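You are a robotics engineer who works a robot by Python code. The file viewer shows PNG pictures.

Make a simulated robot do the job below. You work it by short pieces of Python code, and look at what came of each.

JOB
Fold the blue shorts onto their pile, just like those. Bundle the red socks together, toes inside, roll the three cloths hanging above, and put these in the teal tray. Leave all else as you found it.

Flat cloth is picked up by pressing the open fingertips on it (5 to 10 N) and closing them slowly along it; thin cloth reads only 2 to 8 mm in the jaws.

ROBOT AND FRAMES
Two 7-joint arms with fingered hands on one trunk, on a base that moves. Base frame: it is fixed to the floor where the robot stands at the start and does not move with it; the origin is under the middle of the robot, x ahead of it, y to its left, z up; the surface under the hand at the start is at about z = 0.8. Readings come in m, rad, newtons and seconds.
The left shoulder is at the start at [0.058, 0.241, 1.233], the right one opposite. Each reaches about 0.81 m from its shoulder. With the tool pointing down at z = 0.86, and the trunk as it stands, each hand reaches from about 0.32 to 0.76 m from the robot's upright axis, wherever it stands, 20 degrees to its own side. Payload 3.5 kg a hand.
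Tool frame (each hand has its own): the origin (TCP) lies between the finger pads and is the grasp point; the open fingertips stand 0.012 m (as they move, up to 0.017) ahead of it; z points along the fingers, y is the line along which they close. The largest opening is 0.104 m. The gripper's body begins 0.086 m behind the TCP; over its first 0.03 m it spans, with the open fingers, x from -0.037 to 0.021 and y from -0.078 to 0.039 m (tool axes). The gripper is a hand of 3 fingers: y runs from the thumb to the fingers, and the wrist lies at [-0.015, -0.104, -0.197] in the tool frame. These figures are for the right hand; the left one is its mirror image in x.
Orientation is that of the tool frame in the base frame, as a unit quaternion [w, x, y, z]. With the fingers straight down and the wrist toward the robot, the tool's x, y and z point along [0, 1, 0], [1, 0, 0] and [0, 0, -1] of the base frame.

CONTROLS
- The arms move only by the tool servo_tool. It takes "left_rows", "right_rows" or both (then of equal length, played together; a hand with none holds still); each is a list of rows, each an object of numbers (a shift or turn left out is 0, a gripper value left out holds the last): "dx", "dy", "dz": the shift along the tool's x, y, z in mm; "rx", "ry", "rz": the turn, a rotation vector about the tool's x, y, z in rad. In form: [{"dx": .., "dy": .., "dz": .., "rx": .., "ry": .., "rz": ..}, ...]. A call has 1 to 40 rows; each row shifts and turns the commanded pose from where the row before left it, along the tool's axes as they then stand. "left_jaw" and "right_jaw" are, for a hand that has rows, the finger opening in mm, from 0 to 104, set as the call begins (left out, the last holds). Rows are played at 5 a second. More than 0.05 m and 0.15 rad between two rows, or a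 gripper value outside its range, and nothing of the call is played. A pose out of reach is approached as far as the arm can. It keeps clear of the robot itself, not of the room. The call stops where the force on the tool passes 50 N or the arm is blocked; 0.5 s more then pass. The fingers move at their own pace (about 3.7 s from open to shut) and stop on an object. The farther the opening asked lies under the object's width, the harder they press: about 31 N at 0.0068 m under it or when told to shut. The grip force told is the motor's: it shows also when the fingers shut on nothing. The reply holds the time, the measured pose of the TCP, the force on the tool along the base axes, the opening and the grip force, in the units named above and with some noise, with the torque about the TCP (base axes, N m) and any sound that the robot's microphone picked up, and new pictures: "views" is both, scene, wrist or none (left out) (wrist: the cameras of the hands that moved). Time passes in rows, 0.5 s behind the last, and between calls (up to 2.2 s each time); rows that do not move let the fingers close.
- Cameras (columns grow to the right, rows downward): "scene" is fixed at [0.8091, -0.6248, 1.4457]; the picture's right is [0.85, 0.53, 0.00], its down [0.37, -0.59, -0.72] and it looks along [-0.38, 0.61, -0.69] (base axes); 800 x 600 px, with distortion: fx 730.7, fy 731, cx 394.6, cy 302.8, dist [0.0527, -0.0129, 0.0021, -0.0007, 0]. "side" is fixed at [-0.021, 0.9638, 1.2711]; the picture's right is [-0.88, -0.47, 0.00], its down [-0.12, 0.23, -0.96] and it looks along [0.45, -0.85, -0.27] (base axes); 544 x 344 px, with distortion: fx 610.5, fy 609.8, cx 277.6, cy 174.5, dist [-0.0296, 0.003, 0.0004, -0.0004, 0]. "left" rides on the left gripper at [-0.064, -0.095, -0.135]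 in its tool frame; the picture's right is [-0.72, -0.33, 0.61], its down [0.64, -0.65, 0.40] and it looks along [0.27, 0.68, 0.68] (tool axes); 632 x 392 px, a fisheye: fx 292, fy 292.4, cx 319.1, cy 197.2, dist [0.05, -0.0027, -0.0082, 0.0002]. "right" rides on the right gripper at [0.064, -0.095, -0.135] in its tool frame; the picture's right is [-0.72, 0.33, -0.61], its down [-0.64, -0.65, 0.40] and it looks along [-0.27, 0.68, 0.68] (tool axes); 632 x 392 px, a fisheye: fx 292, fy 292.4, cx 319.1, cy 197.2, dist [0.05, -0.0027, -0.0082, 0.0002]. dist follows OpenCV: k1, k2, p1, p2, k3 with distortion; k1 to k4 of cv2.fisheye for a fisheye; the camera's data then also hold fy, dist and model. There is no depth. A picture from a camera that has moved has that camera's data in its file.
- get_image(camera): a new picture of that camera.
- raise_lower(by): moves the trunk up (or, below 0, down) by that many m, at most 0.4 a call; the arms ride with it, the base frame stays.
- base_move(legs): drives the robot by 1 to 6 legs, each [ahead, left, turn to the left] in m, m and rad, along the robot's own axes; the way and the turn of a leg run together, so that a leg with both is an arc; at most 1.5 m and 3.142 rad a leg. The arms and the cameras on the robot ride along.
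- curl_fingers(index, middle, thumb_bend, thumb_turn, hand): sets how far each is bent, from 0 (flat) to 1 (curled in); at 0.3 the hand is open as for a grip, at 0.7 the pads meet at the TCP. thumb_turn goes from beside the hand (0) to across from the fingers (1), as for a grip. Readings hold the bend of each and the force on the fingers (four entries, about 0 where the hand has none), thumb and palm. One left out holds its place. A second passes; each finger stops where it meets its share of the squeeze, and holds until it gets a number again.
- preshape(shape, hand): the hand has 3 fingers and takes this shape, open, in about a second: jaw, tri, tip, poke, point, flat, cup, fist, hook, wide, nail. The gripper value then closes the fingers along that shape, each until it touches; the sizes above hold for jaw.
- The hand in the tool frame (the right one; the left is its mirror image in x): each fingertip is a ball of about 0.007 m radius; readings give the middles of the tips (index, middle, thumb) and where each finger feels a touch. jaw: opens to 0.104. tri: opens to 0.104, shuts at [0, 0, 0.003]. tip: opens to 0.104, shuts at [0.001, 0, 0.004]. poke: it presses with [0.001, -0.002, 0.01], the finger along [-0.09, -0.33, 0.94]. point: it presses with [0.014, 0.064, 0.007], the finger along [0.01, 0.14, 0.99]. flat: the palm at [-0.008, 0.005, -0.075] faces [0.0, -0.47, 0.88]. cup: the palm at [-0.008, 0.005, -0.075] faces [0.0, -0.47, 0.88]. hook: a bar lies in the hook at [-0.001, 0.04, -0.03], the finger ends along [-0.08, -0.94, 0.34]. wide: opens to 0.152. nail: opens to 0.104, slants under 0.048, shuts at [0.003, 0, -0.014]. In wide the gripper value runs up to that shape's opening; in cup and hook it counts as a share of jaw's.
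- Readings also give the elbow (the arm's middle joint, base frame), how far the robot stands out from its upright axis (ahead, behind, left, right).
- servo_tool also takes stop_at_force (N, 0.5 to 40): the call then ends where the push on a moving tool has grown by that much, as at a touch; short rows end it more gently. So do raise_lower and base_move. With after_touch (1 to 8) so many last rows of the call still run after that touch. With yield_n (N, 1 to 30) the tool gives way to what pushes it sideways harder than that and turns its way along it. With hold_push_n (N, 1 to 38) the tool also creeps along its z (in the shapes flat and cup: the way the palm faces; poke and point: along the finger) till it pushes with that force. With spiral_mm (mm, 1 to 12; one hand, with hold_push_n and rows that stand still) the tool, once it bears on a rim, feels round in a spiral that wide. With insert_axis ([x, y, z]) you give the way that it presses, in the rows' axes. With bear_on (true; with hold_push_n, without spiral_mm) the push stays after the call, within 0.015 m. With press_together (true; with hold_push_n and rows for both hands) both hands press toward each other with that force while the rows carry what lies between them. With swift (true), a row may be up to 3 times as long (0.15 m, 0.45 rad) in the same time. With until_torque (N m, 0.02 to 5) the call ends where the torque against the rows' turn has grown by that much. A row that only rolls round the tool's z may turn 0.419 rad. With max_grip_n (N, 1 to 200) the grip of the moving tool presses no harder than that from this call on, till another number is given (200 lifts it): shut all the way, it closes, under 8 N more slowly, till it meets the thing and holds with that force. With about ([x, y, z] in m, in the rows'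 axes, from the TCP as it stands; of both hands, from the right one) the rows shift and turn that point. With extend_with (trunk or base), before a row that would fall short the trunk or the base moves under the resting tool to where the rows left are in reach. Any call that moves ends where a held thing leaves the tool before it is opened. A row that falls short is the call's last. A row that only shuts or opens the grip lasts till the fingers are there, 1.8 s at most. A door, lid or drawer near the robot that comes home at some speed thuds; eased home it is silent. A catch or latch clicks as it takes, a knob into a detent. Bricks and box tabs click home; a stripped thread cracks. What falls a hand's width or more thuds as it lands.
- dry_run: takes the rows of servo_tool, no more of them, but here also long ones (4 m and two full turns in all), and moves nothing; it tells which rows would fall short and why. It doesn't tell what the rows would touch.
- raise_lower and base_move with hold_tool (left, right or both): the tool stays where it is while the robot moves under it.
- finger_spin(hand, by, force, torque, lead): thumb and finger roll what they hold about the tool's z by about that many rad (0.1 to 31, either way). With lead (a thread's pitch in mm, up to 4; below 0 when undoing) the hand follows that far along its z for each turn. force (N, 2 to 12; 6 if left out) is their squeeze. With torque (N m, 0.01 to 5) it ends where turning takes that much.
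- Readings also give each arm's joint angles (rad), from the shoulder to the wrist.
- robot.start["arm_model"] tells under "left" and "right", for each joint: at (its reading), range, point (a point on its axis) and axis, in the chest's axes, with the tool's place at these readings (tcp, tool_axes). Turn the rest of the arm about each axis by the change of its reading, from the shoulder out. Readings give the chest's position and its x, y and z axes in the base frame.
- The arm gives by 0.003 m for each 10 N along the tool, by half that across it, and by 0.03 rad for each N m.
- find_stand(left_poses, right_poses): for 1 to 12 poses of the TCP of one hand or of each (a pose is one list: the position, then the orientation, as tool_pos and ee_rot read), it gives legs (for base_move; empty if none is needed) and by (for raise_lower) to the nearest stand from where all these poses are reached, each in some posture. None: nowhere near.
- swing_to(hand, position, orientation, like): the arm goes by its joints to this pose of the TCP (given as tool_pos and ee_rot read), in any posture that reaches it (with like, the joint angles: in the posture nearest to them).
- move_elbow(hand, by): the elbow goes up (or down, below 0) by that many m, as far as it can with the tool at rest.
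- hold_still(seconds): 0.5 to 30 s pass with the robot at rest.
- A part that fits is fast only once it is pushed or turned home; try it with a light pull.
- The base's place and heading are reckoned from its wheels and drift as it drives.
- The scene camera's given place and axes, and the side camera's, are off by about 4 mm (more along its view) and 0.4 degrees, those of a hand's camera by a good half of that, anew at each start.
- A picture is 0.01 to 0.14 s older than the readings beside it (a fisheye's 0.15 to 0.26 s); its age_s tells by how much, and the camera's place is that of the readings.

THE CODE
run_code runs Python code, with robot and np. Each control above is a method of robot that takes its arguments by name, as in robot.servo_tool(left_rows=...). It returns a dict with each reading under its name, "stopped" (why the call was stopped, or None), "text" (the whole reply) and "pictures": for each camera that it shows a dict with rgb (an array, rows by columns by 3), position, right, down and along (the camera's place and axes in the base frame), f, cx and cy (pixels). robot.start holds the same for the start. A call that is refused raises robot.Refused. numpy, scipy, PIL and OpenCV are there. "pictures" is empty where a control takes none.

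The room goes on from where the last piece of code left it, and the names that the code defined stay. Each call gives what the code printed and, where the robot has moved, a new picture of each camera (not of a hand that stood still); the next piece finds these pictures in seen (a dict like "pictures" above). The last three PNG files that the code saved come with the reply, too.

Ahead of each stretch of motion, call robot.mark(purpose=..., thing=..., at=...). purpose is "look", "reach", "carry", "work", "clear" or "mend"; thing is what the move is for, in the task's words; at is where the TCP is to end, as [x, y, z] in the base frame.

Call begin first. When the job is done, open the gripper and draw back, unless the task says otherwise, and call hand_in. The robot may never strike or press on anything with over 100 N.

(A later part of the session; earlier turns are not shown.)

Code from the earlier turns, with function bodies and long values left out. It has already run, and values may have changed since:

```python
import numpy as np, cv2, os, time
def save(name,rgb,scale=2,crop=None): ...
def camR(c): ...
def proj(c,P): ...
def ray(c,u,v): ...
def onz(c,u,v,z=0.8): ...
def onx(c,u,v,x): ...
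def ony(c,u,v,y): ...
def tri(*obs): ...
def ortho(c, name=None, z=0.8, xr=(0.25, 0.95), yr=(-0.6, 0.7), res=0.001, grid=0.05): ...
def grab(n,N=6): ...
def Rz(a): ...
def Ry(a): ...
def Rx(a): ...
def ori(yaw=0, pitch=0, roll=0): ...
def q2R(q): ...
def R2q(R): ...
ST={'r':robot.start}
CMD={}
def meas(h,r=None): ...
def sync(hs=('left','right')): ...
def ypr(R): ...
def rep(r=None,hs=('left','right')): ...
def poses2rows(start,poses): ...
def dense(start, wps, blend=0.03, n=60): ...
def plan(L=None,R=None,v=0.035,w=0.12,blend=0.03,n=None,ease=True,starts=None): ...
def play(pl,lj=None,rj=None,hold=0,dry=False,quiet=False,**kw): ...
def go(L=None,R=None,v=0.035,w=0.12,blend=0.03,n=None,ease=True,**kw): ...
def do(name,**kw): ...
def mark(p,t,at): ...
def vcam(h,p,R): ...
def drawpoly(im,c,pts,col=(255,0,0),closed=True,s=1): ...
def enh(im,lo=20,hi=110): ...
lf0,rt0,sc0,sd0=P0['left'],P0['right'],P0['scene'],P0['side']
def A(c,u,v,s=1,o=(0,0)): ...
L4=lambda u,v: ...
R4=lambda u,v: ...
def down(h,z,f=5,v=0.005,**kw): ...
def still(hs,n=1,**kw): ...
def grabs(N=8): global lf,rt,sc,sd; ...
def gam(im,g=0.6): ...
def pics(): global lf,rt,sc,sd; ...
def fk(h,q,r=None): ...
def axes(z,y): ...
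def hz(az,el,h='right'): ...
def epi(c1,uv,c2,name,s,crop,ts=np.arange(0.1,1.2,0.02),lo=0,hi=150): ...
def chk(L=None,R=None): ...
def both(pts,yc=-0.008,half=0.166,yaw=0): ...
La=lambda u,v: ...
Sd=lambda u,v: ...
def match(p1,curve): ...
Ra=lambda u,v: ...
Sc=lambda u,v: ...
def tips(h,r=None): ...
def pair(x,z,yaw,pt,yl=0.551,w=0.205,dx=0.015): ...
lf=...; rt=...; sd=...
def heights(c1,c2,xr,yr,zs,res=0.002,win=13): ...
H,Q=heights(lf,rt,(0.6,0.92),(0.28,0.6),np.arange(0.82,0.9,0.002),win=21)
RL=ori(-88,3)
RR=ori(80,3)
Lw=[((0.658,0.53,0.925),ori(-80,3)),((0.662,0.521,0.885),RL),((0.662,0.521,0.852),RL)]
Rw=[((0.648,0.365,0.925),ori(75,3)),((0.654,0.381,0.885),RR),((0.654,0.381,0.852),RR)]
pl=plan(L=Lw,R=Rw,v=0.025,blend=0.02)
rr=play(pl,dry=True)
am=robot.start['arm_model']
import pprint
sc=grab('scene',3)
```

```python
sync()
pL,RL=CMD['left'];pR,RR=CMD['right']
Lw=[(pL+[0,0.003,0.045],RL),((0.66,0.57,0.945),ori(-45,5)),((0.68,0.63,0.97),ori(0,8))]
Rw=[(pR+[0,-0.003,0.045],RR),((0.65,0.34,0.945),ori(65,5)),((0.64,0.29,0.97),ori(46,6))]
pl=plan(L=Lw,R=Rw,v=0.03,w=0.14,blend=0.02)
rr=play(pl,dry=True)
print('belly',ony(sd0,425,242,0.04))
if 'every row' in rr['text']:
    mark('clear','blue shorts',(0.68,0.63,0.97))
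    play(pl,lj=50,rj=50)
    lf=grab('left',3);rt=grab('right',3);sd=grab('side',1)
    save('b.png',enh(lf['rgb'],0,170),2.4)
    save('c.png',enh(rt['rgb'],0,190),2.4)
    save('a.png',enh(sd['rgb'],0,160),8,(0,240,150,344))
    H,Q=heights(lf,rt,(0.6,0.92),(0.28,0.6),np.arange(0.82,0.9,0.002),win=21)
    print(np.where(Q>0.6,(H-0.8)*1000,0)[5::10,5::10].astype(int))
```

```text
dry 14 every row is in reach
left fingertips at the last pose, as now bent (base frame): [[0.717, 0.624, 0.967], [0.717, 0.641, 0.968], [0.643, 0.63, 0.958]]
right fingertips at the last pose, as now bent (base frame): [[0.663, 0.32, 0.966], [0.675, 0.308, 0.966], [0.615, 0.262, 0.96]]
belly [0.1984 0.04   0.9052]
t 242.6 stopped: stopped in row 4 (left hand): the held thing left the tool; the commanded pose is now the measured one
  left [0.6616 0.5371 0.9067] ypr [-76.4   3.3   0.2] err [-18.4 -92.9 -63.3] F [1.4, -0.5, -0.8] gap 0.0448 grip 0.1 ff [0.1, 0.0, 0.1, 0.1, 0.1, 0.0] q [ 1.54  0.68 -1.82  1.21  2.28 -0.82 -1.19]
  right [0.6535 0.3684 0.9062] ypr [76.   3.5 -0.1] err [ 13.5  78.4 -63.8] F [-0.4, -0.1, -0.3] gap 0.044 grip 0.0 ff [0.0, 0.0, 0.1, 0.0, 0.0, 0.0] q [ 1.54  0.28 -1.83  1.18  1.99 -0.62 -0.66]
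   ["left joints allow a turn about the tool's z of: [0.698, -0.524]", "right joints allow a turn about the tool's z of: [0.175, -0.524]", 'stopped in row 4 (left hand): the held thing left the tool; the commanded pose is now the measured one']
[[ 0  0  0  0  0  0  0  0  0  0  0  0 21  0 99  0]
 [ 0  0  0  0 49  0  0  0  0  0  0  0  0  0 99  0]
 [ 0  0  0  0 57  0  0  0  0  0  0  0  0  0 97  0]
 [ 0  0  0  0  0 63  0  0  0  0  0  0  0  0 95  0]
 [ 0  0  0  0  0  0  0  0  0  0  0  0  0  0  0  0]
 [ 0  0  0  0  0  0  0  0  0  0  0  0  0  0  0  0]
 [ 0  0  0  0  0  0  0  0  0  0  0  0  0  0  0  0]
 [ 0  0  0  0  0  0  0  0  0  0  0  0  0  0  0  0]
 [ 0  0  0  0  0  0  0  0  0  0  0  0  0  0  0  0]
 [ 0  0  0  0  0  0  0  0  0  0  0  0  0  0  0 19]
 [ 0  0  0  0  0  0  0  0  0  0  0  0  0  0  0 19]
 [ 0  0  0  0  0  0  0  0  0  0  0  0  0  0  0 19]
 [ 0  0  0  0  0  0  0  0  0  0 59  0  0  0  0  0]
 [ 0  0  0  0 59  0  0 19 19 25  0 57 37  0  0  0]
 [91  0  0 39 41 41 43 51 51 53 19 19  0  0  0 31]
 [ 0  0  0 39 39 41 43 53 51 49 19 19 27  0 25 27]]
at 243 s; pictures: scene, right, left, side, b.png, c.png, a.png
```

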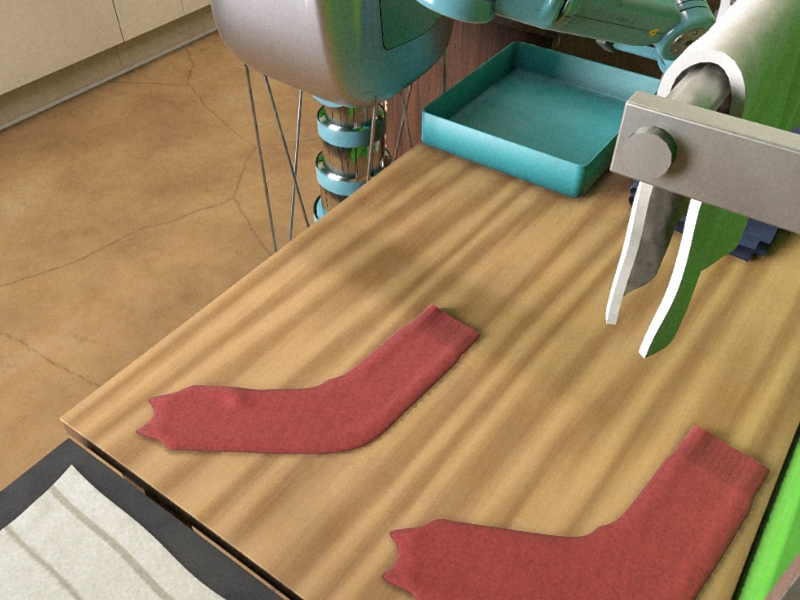

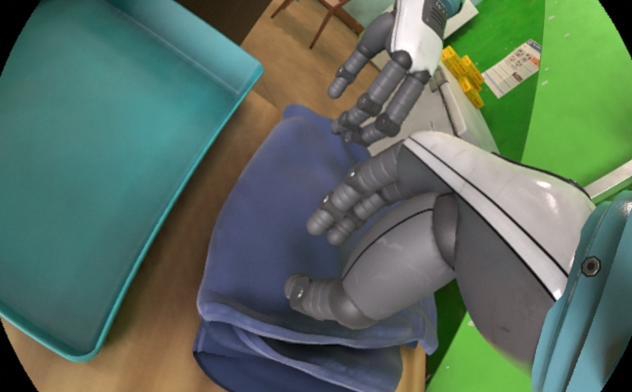

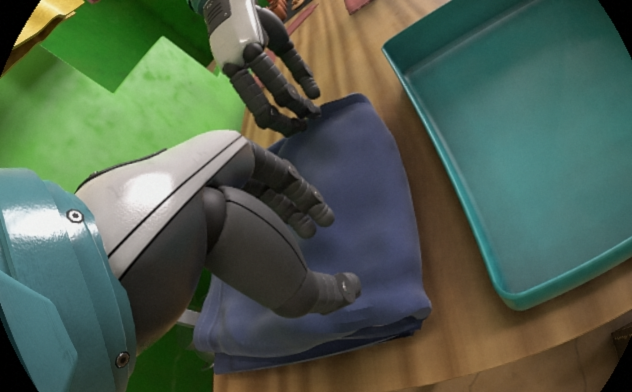

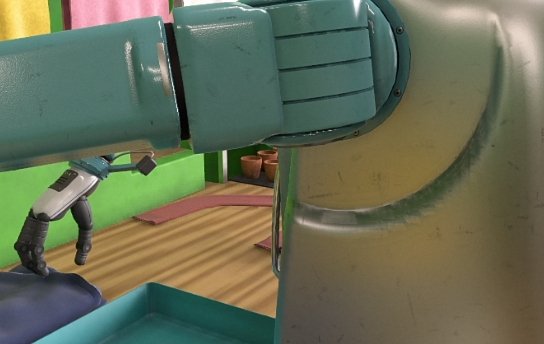

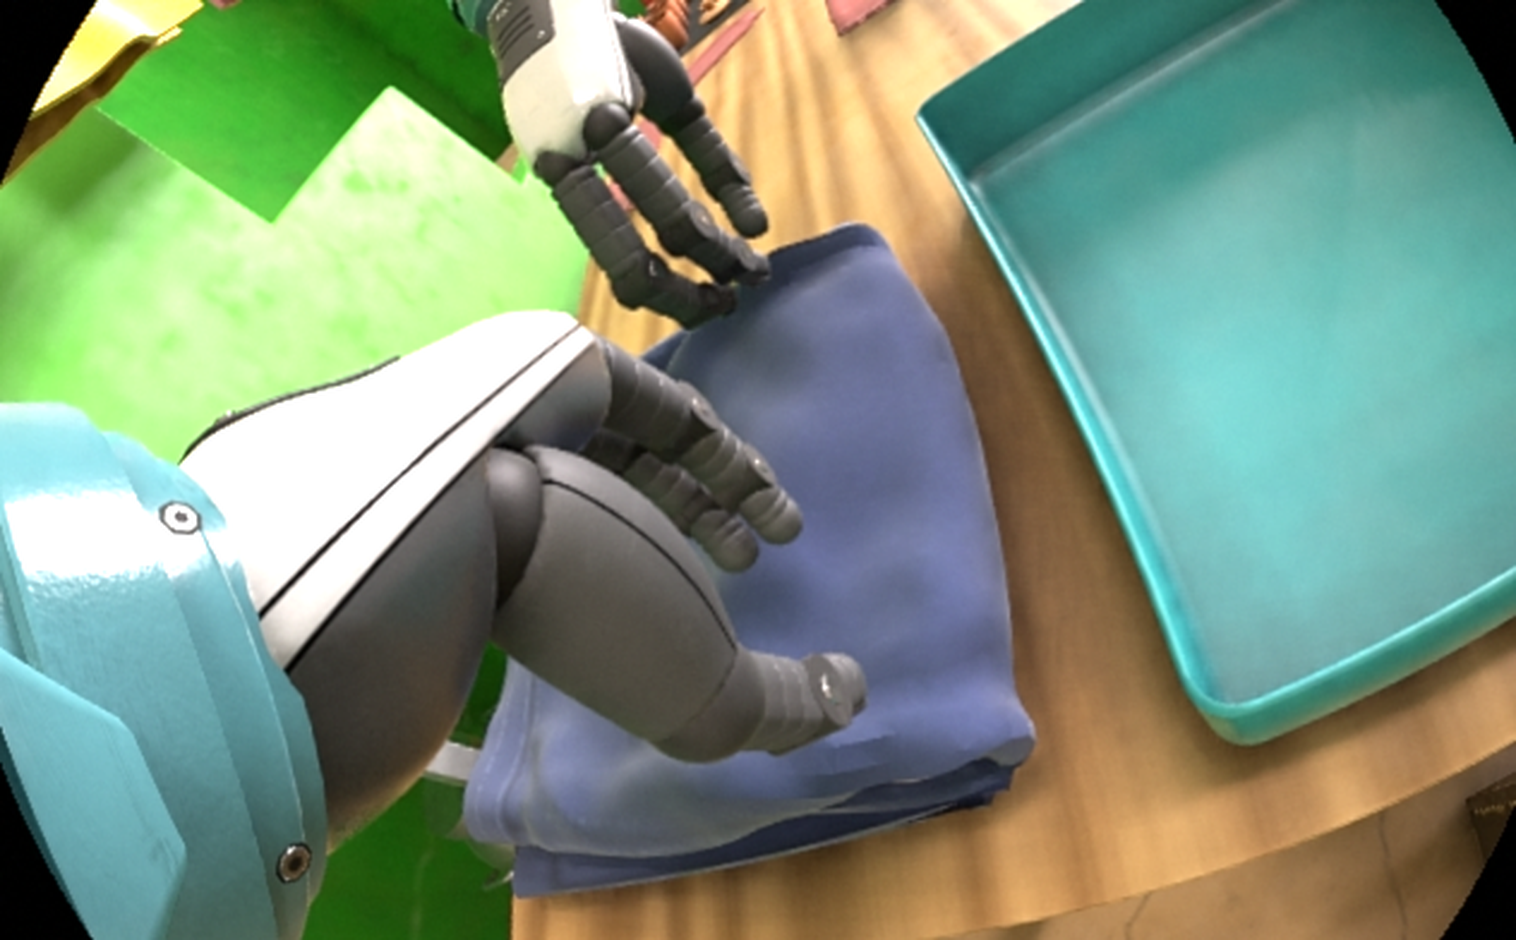

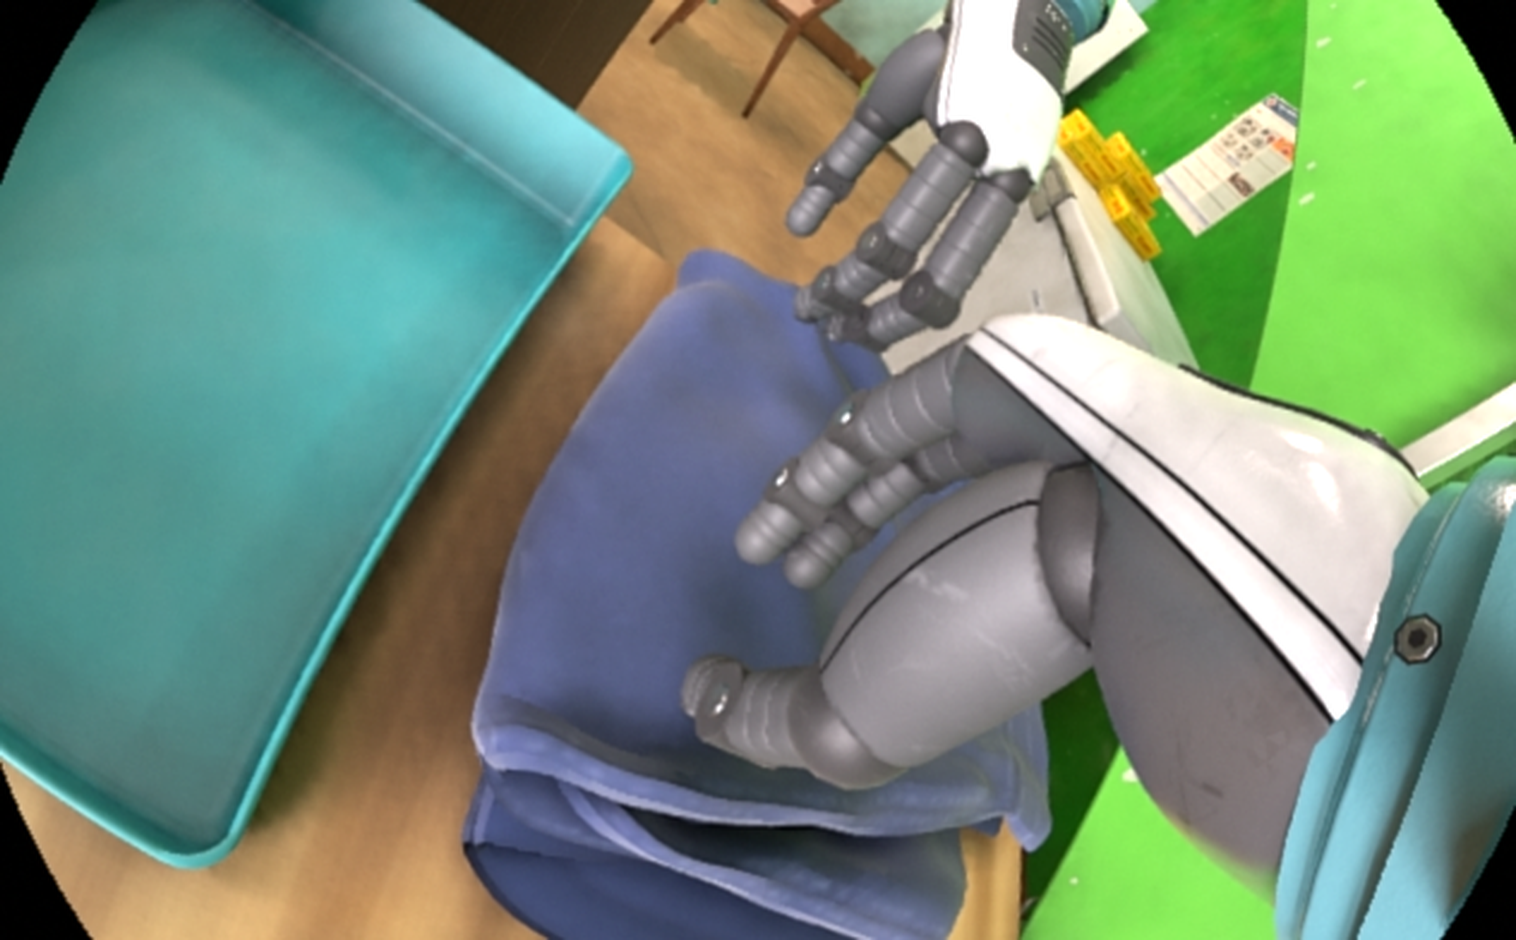

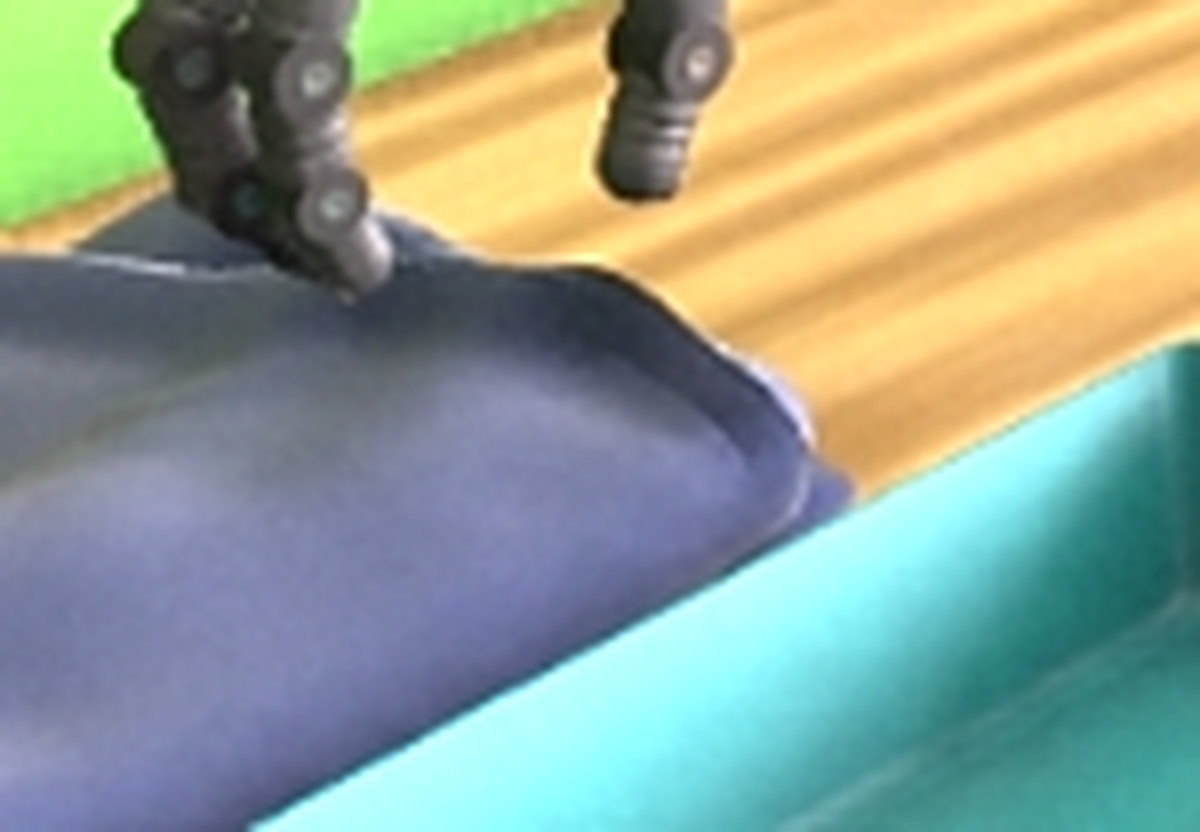

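```python
Lw=[((0.66,0.575,0.945),ori(-45,5)),((0.68,0.63,0.97),ori(0,8))]
Rw=[((0.65,0.335,0.945),ori(65,5)),((0.64,0.29,0.97),ori(46,6))]
pl=plan(L=Lw,R=Rw,v=0.03,w=0.14,blend=0.02)
rr=play(pl,dry=True)
if 'every row' in rr['text']:
    play(pl,lj=52,rj=52)
    lf=grab('left',3);rt=grab('right',3)
    PILE_AFTER=(lf,rt)
    save('b.png',enh(lf['rgb'],0,170),2.2)
    save('c.png',enh(rt['rgb'],0,190),2.2)
    print(ST['r']['left_elbow'],ST['r']['right_elbow'],ST['r']['robot x, y, heading'])
```

```text
dry 11 every row is in reach
left fingertips at the last pose, as now bent (base frame): [[0.712, 0.624, 0.97], [0.712, 0.641, 0.97], [0.648, 0.63, 0.962]]
right fingertips at the last pose, as now bent (base frame): [[0.658, 0.317, 0.969], [0.671, 0.306, 0.969], [0.619, 0.268, 0.964]]
t 245.4 stopped: None
  left [0.6805 0.6305 0.9703] ypr [ 0.3  8.1 -0. ] err [0.5 0.5 0.3] F [0.5, 0.5, 0.1] gap 0.0507 grip 0.0 ff [0.1, 0.0, 0.0, 0.0, 0.1, 0.0] q [ 1.83  0.94 -2.05  1.83  0.75 -0.82  1.32]
  right [0.6413 0.2906 0.9701] ypr [46.   6.2  0. ] err [1.3 0.6 0.1] F [-0.4, 0.1, -0.1] gap 0.0511 grip 0.0 ff [0.0, 0.0, 0.0, 0.0, 0.1, 0.0] q [ 1.86  0.57 -2.08  1.76  1.13 -0.48  0.72]
   ["left joints allow a turn about the tool's z of: [0.349, -2.618]", "right joints allow a turn about the tool's z of: [3.142, 0.0]"]
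[0.356, 0.821, 1.25] [0.433, -0.029, 1.268] [0.1051, 0.3481, 0.01]
at 245 s; pictures: scene, right, left, side, b.png, c.png
```

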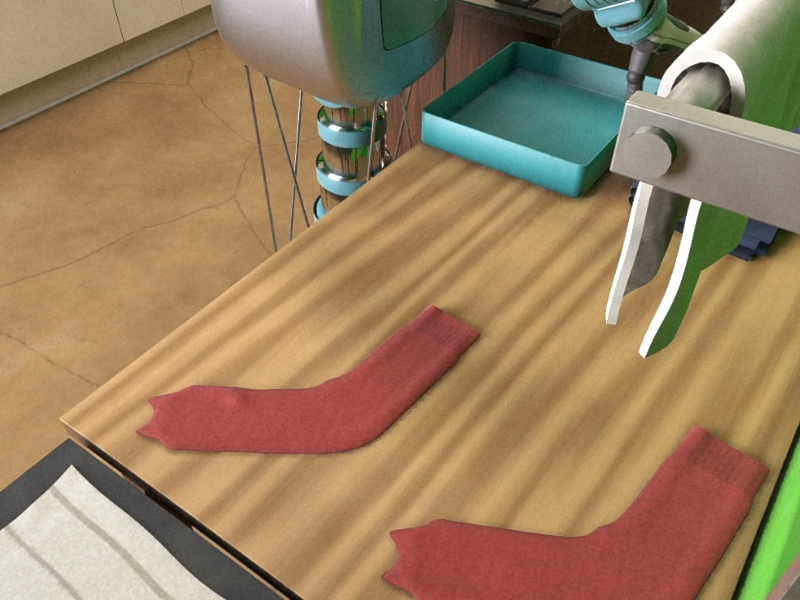

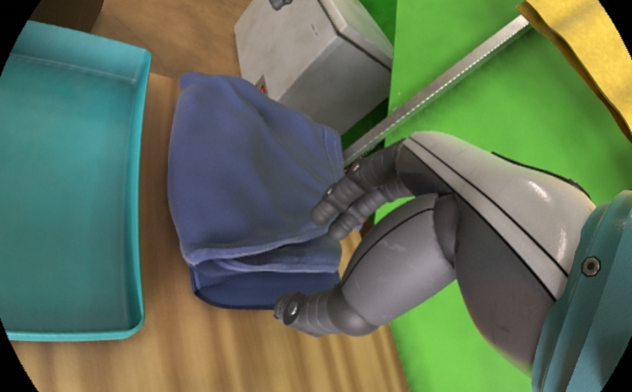

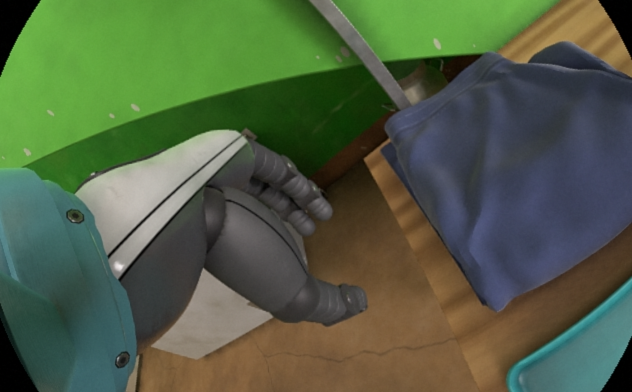

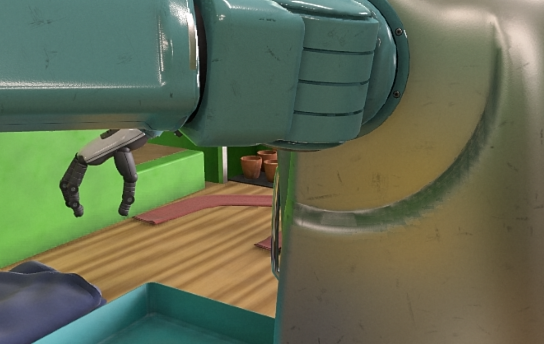

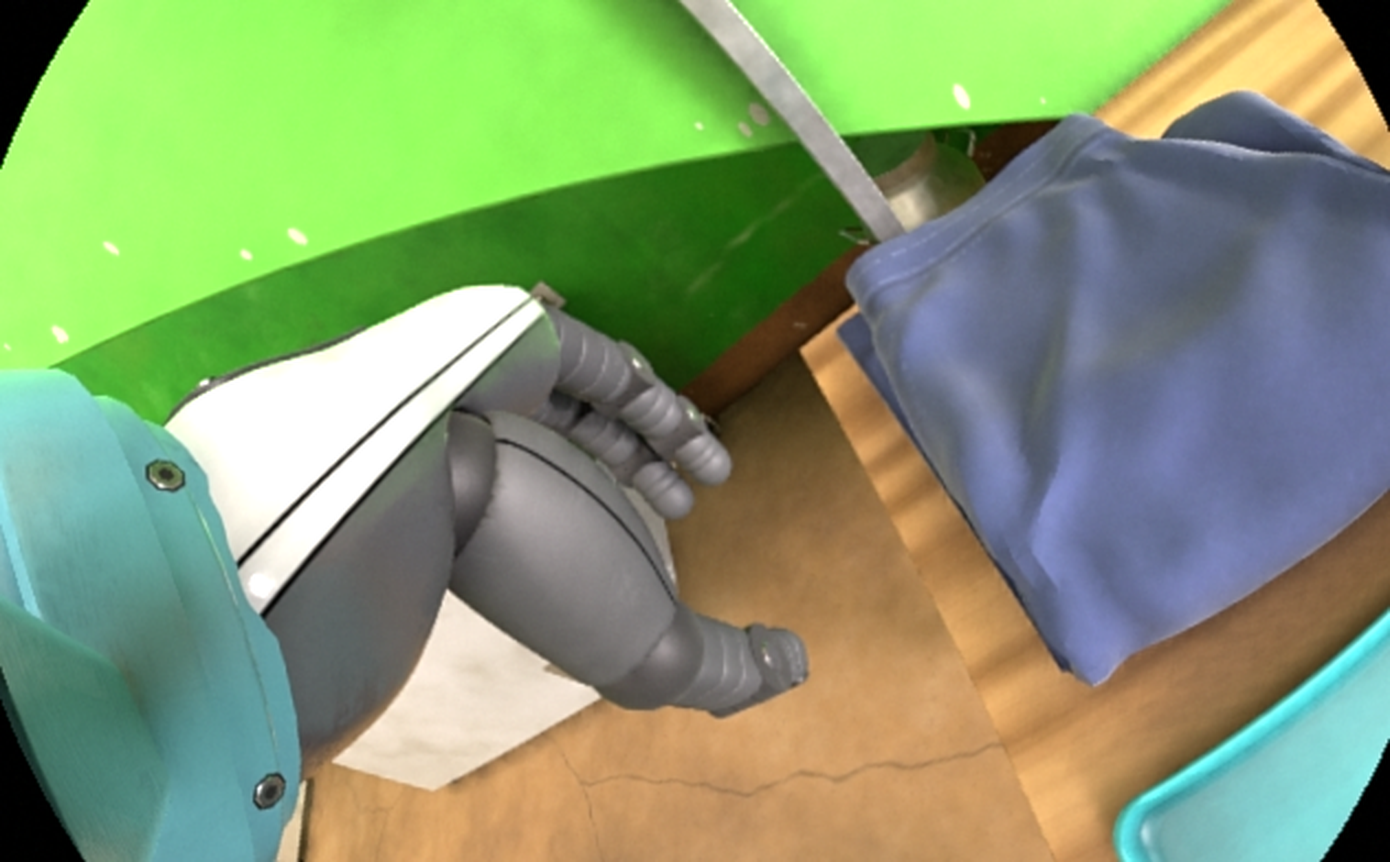

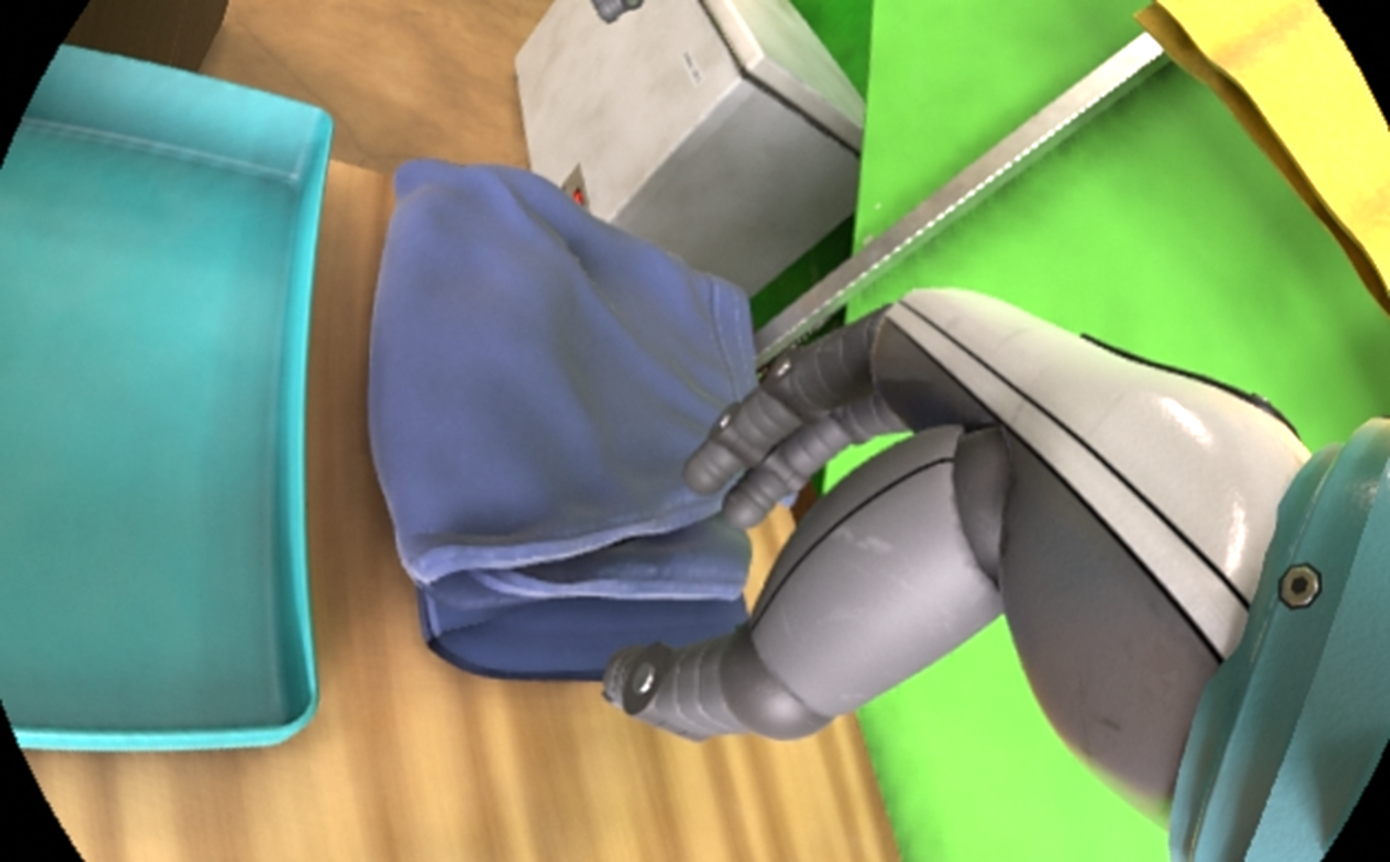

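```python
def leg_to(x,y,th):
    bx,by,bt=ST['r']['robot x, y, heading']
    d=np.array([x-bx,y-by]);dt=th-bt;a=-bt-dt/2
    v=np.array([[np.cos(a),-np.sin(a)],[np.sin(a),np.cos(a)]])@d/np.sinc(dt/2/np.pi)
    return [float(v[0]),float(v[1]),float(dt)]
lg=leg_to(0.082,-0.125,-0.36);print(lg)
mark('reach','red socks',(0.72,-0.06,0.97))
r=do('base_move',legs=[lg]);sync()
print(r['stopped'],r['robot x, y, heading']);rep(r,('left','right'))
lf=grab('left',2);rt=grab('right',2);sc=grab('scene',2);sd=grab('side',1)
ortho(lf,'o1.png',z=0.803,xr=(0.6,0.95),yr=(-0.35,0.05),res=0.0005,grid=0.05)
ortho(rt,'o2.png',z=0.803,xr=(0.45,0.95),yr=(-0.45,0.0),res=0.0005,grid=0.05)
```

```text
[0.05996484144117549, -0.4725871300021006, -0.37]
None [0.0806, -0.1318, -0.368]
t 248.8 stopped: None
  left [ 0.7173 -0.0796  0.97  ] ypr [-21.4   8.1   0. ] err [0. 0. 0.] F [-0.1, 0.2, -0.3] gap 0.0507 grip 0.0 ff [0.0, 0.1, 0.0, 0.0, 0.0, 0.0] q [ 1.83  0.94 -2.05  1.83  0.75 -0.81  1.32]
  right [ 0.5559 -0.3814  0.9701] ypr [24.6  6.1 -0. ] err [0. 0. 0.] F [-0.1, -0.2, -0.3] gap 0.0511 grip 0.1 ff [0.0, 0.0, 0.0, 0.1, 0.0, 0.0] q [ 1.86  0.57 -2.08  1.76  1.14 -0.47  0.72]
at 249 s; pictures: scene, right, left, side, o1.png, o2.png
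```

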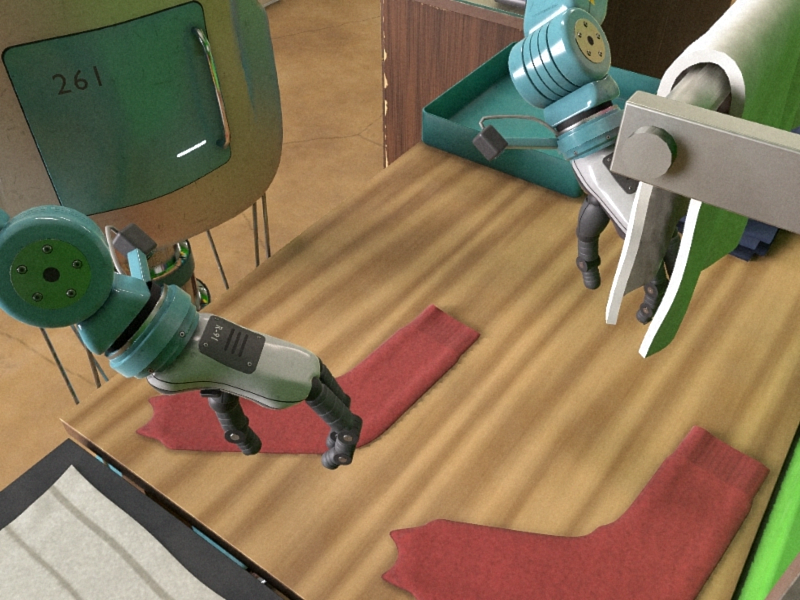

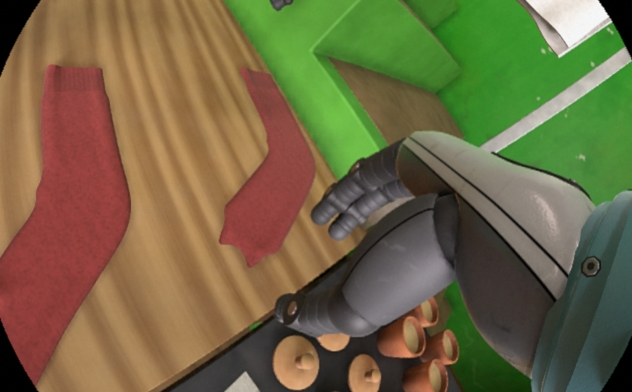

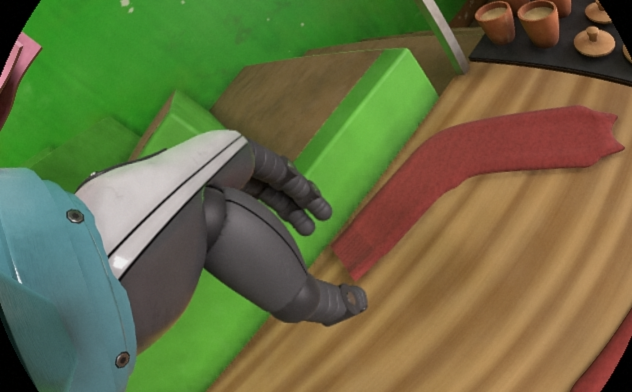

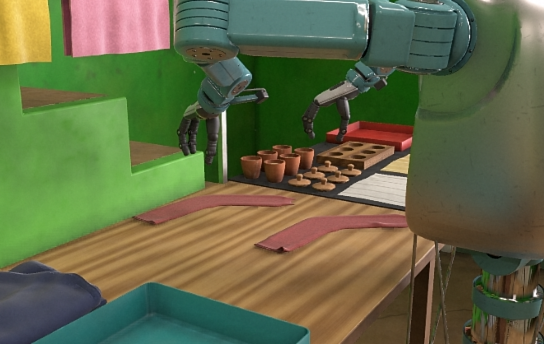

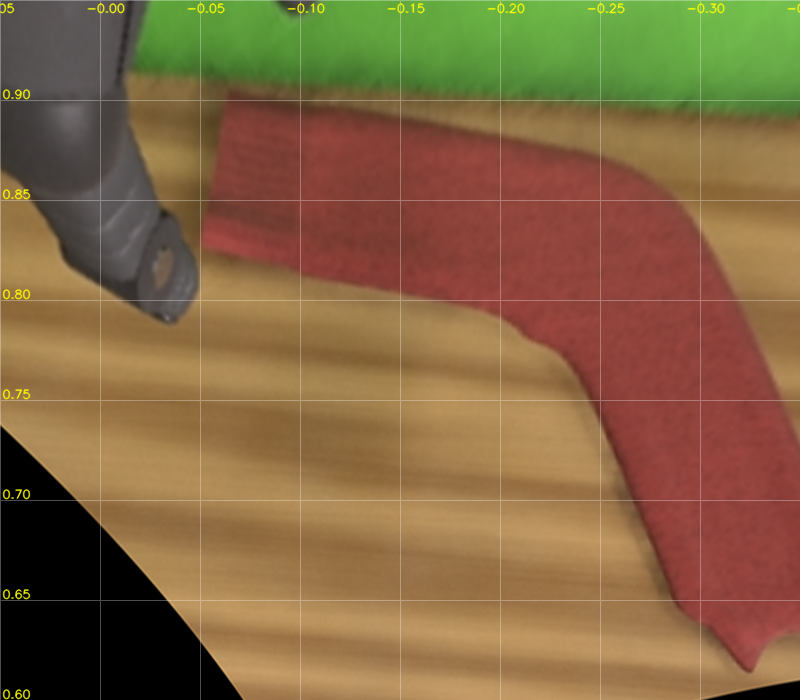

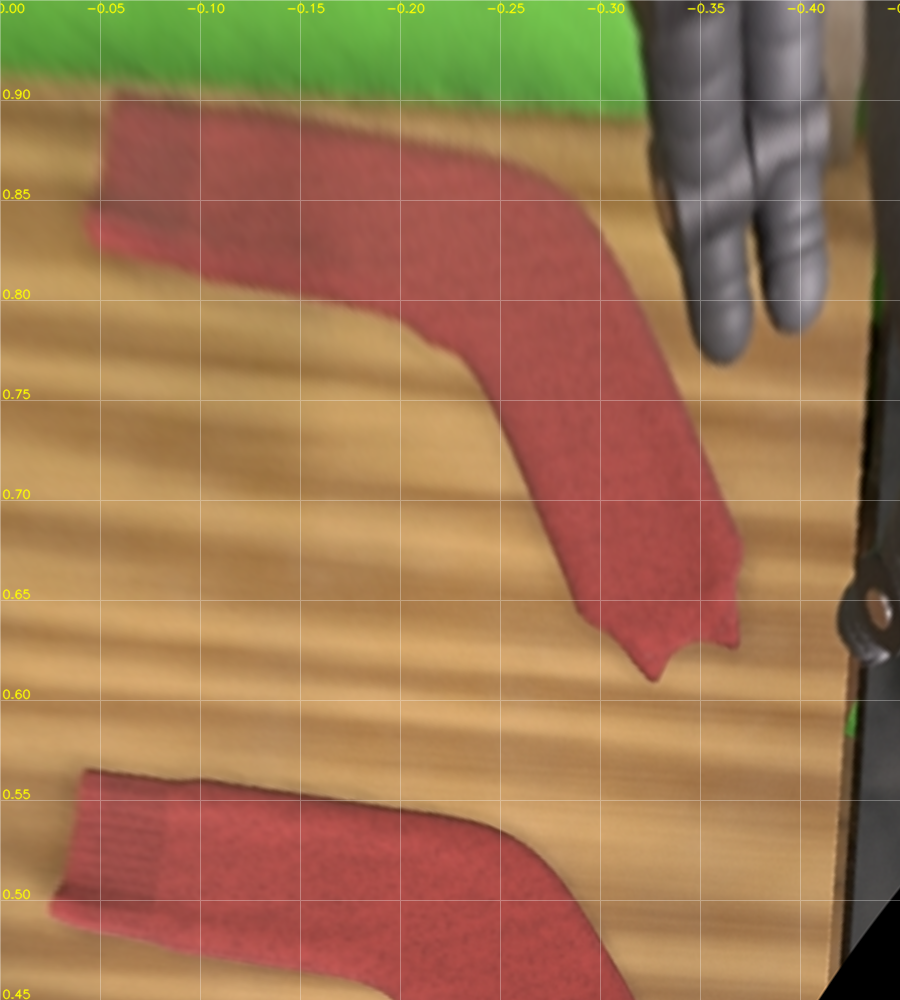

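```python
RL=ori(-14,3);RR=ori(23,2)
Lw=[((0.815,-0.082,0.86),ori(-15,6)),((0.82,-0.082,0.8165),RL)]
Rw=[((0.625,-0.346,0.86),RR),((0.632,-0.343,0.8155),RR)]
pl=plan(L=Lw,R=Rw,v=0.028,blend=0.025)
rr=play(pl,dry=True)
if 'every row' in rr['text']:
    mark('reach','red socks',(0.82,-0.082,0.815))
    play(pl)
    still(('left','right'),3,hold_push_n=7)
    print(tips('left').round(4),tips('right').round(4))
    pics()
    save('b.png',lf['rgb'],2.2)
    save('c.png',rt['rgb'],2.2)
```

```text
dry 8 every row is in reach
left fingertips at the last pose, as now bent (base frame): [[0.851, -0.096, 0.814], [0.855, -0.08, 0.814], [0.787, -0.074, 0.812]]
right fingertips at the last pose, as now bent (base frame): [[0.66, -0.325, 0.813], [0.667, -0.34, 0.813], [0.601, -0.357, 0.811]]
t 250.8 stopped: None
  left [ 0.8195 -0.0833  0.8169] ypr [-14.2   3.3  -0.2] err [-0.5 -1.3  0.4] F [0.1, -0.1, 0.2] gap 0.0507 grip 0.0 ff [0.0, 0.1, 0.0, 0.0, 0.0, 0.0] q [ 1.44  0.49 -2.07  0.84  1.12 -0.43  1.02]
  right [ 0.6321 -0.3432  0.8154] ypr [22.8  2.1 -0. ] err [ 0.1 -0.2 -0.1] F [-0.2, 0.0, 0.5] gap 0.0511 grip 0.1 ff [0.0, 0.0, 0.0, 0.0, 0.0, 0.1] q [ 1.44  0.14 -2.04  0.99  1.43 -0.36  0.3 ]
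   ["left joints allow a turn about the tool's z of: [0.0, -0.873]", "right joints allow a turn about the tool's z of: [0.0, 0.0]"]
t 251.8 stopped: None
  left [ 0.8209 -0.0823  0.8136] ypr [-14.1   2.8   0.1] err [ 0.9 -0.3 -2.9] F [0.7, 0.7, 6.3] gap 0.0514 grip 0.0 ff [0.0, 0.0, 0.0, 0.1, 5.8, 0.1] q [ 1.43  0.47 -2.07  0.79  1.18 -0.42  0.96]
  right [ 0.6324 -0.3433  0.8127] ypr [22.8  1.9  0. ] err [ 0.4 -0.3 -2.8] F [-0.3, 0.3, 7.7] gap 0.0514 grip 0.2 ff [0.1, 0.0, 0.0, 0.0, 7.1, 0.0] q [ 1.43  0.13 -2.03  0.97  1.44 -0.36  0.27]
   ["left joints allow a turn about the tool's z of: [0.0, -0.698]", "right joints allow a turn about the tool's z of: [0.0, 0.0]"]
[[ 0.8514 -0.096   0.8117]
 [ 0.8559 -0.0799  0.811 ]
 [ 0.7878 -0.074   0.809 ]] [[ 0.6598 -0.3244  0.8097]
 [ 0.6674 -0.3407  0.8099]
 [ 0.6016 -0.3568  0.8083]]
at 252 s; pictures: scene, right, left, side, b.png, c.png
```

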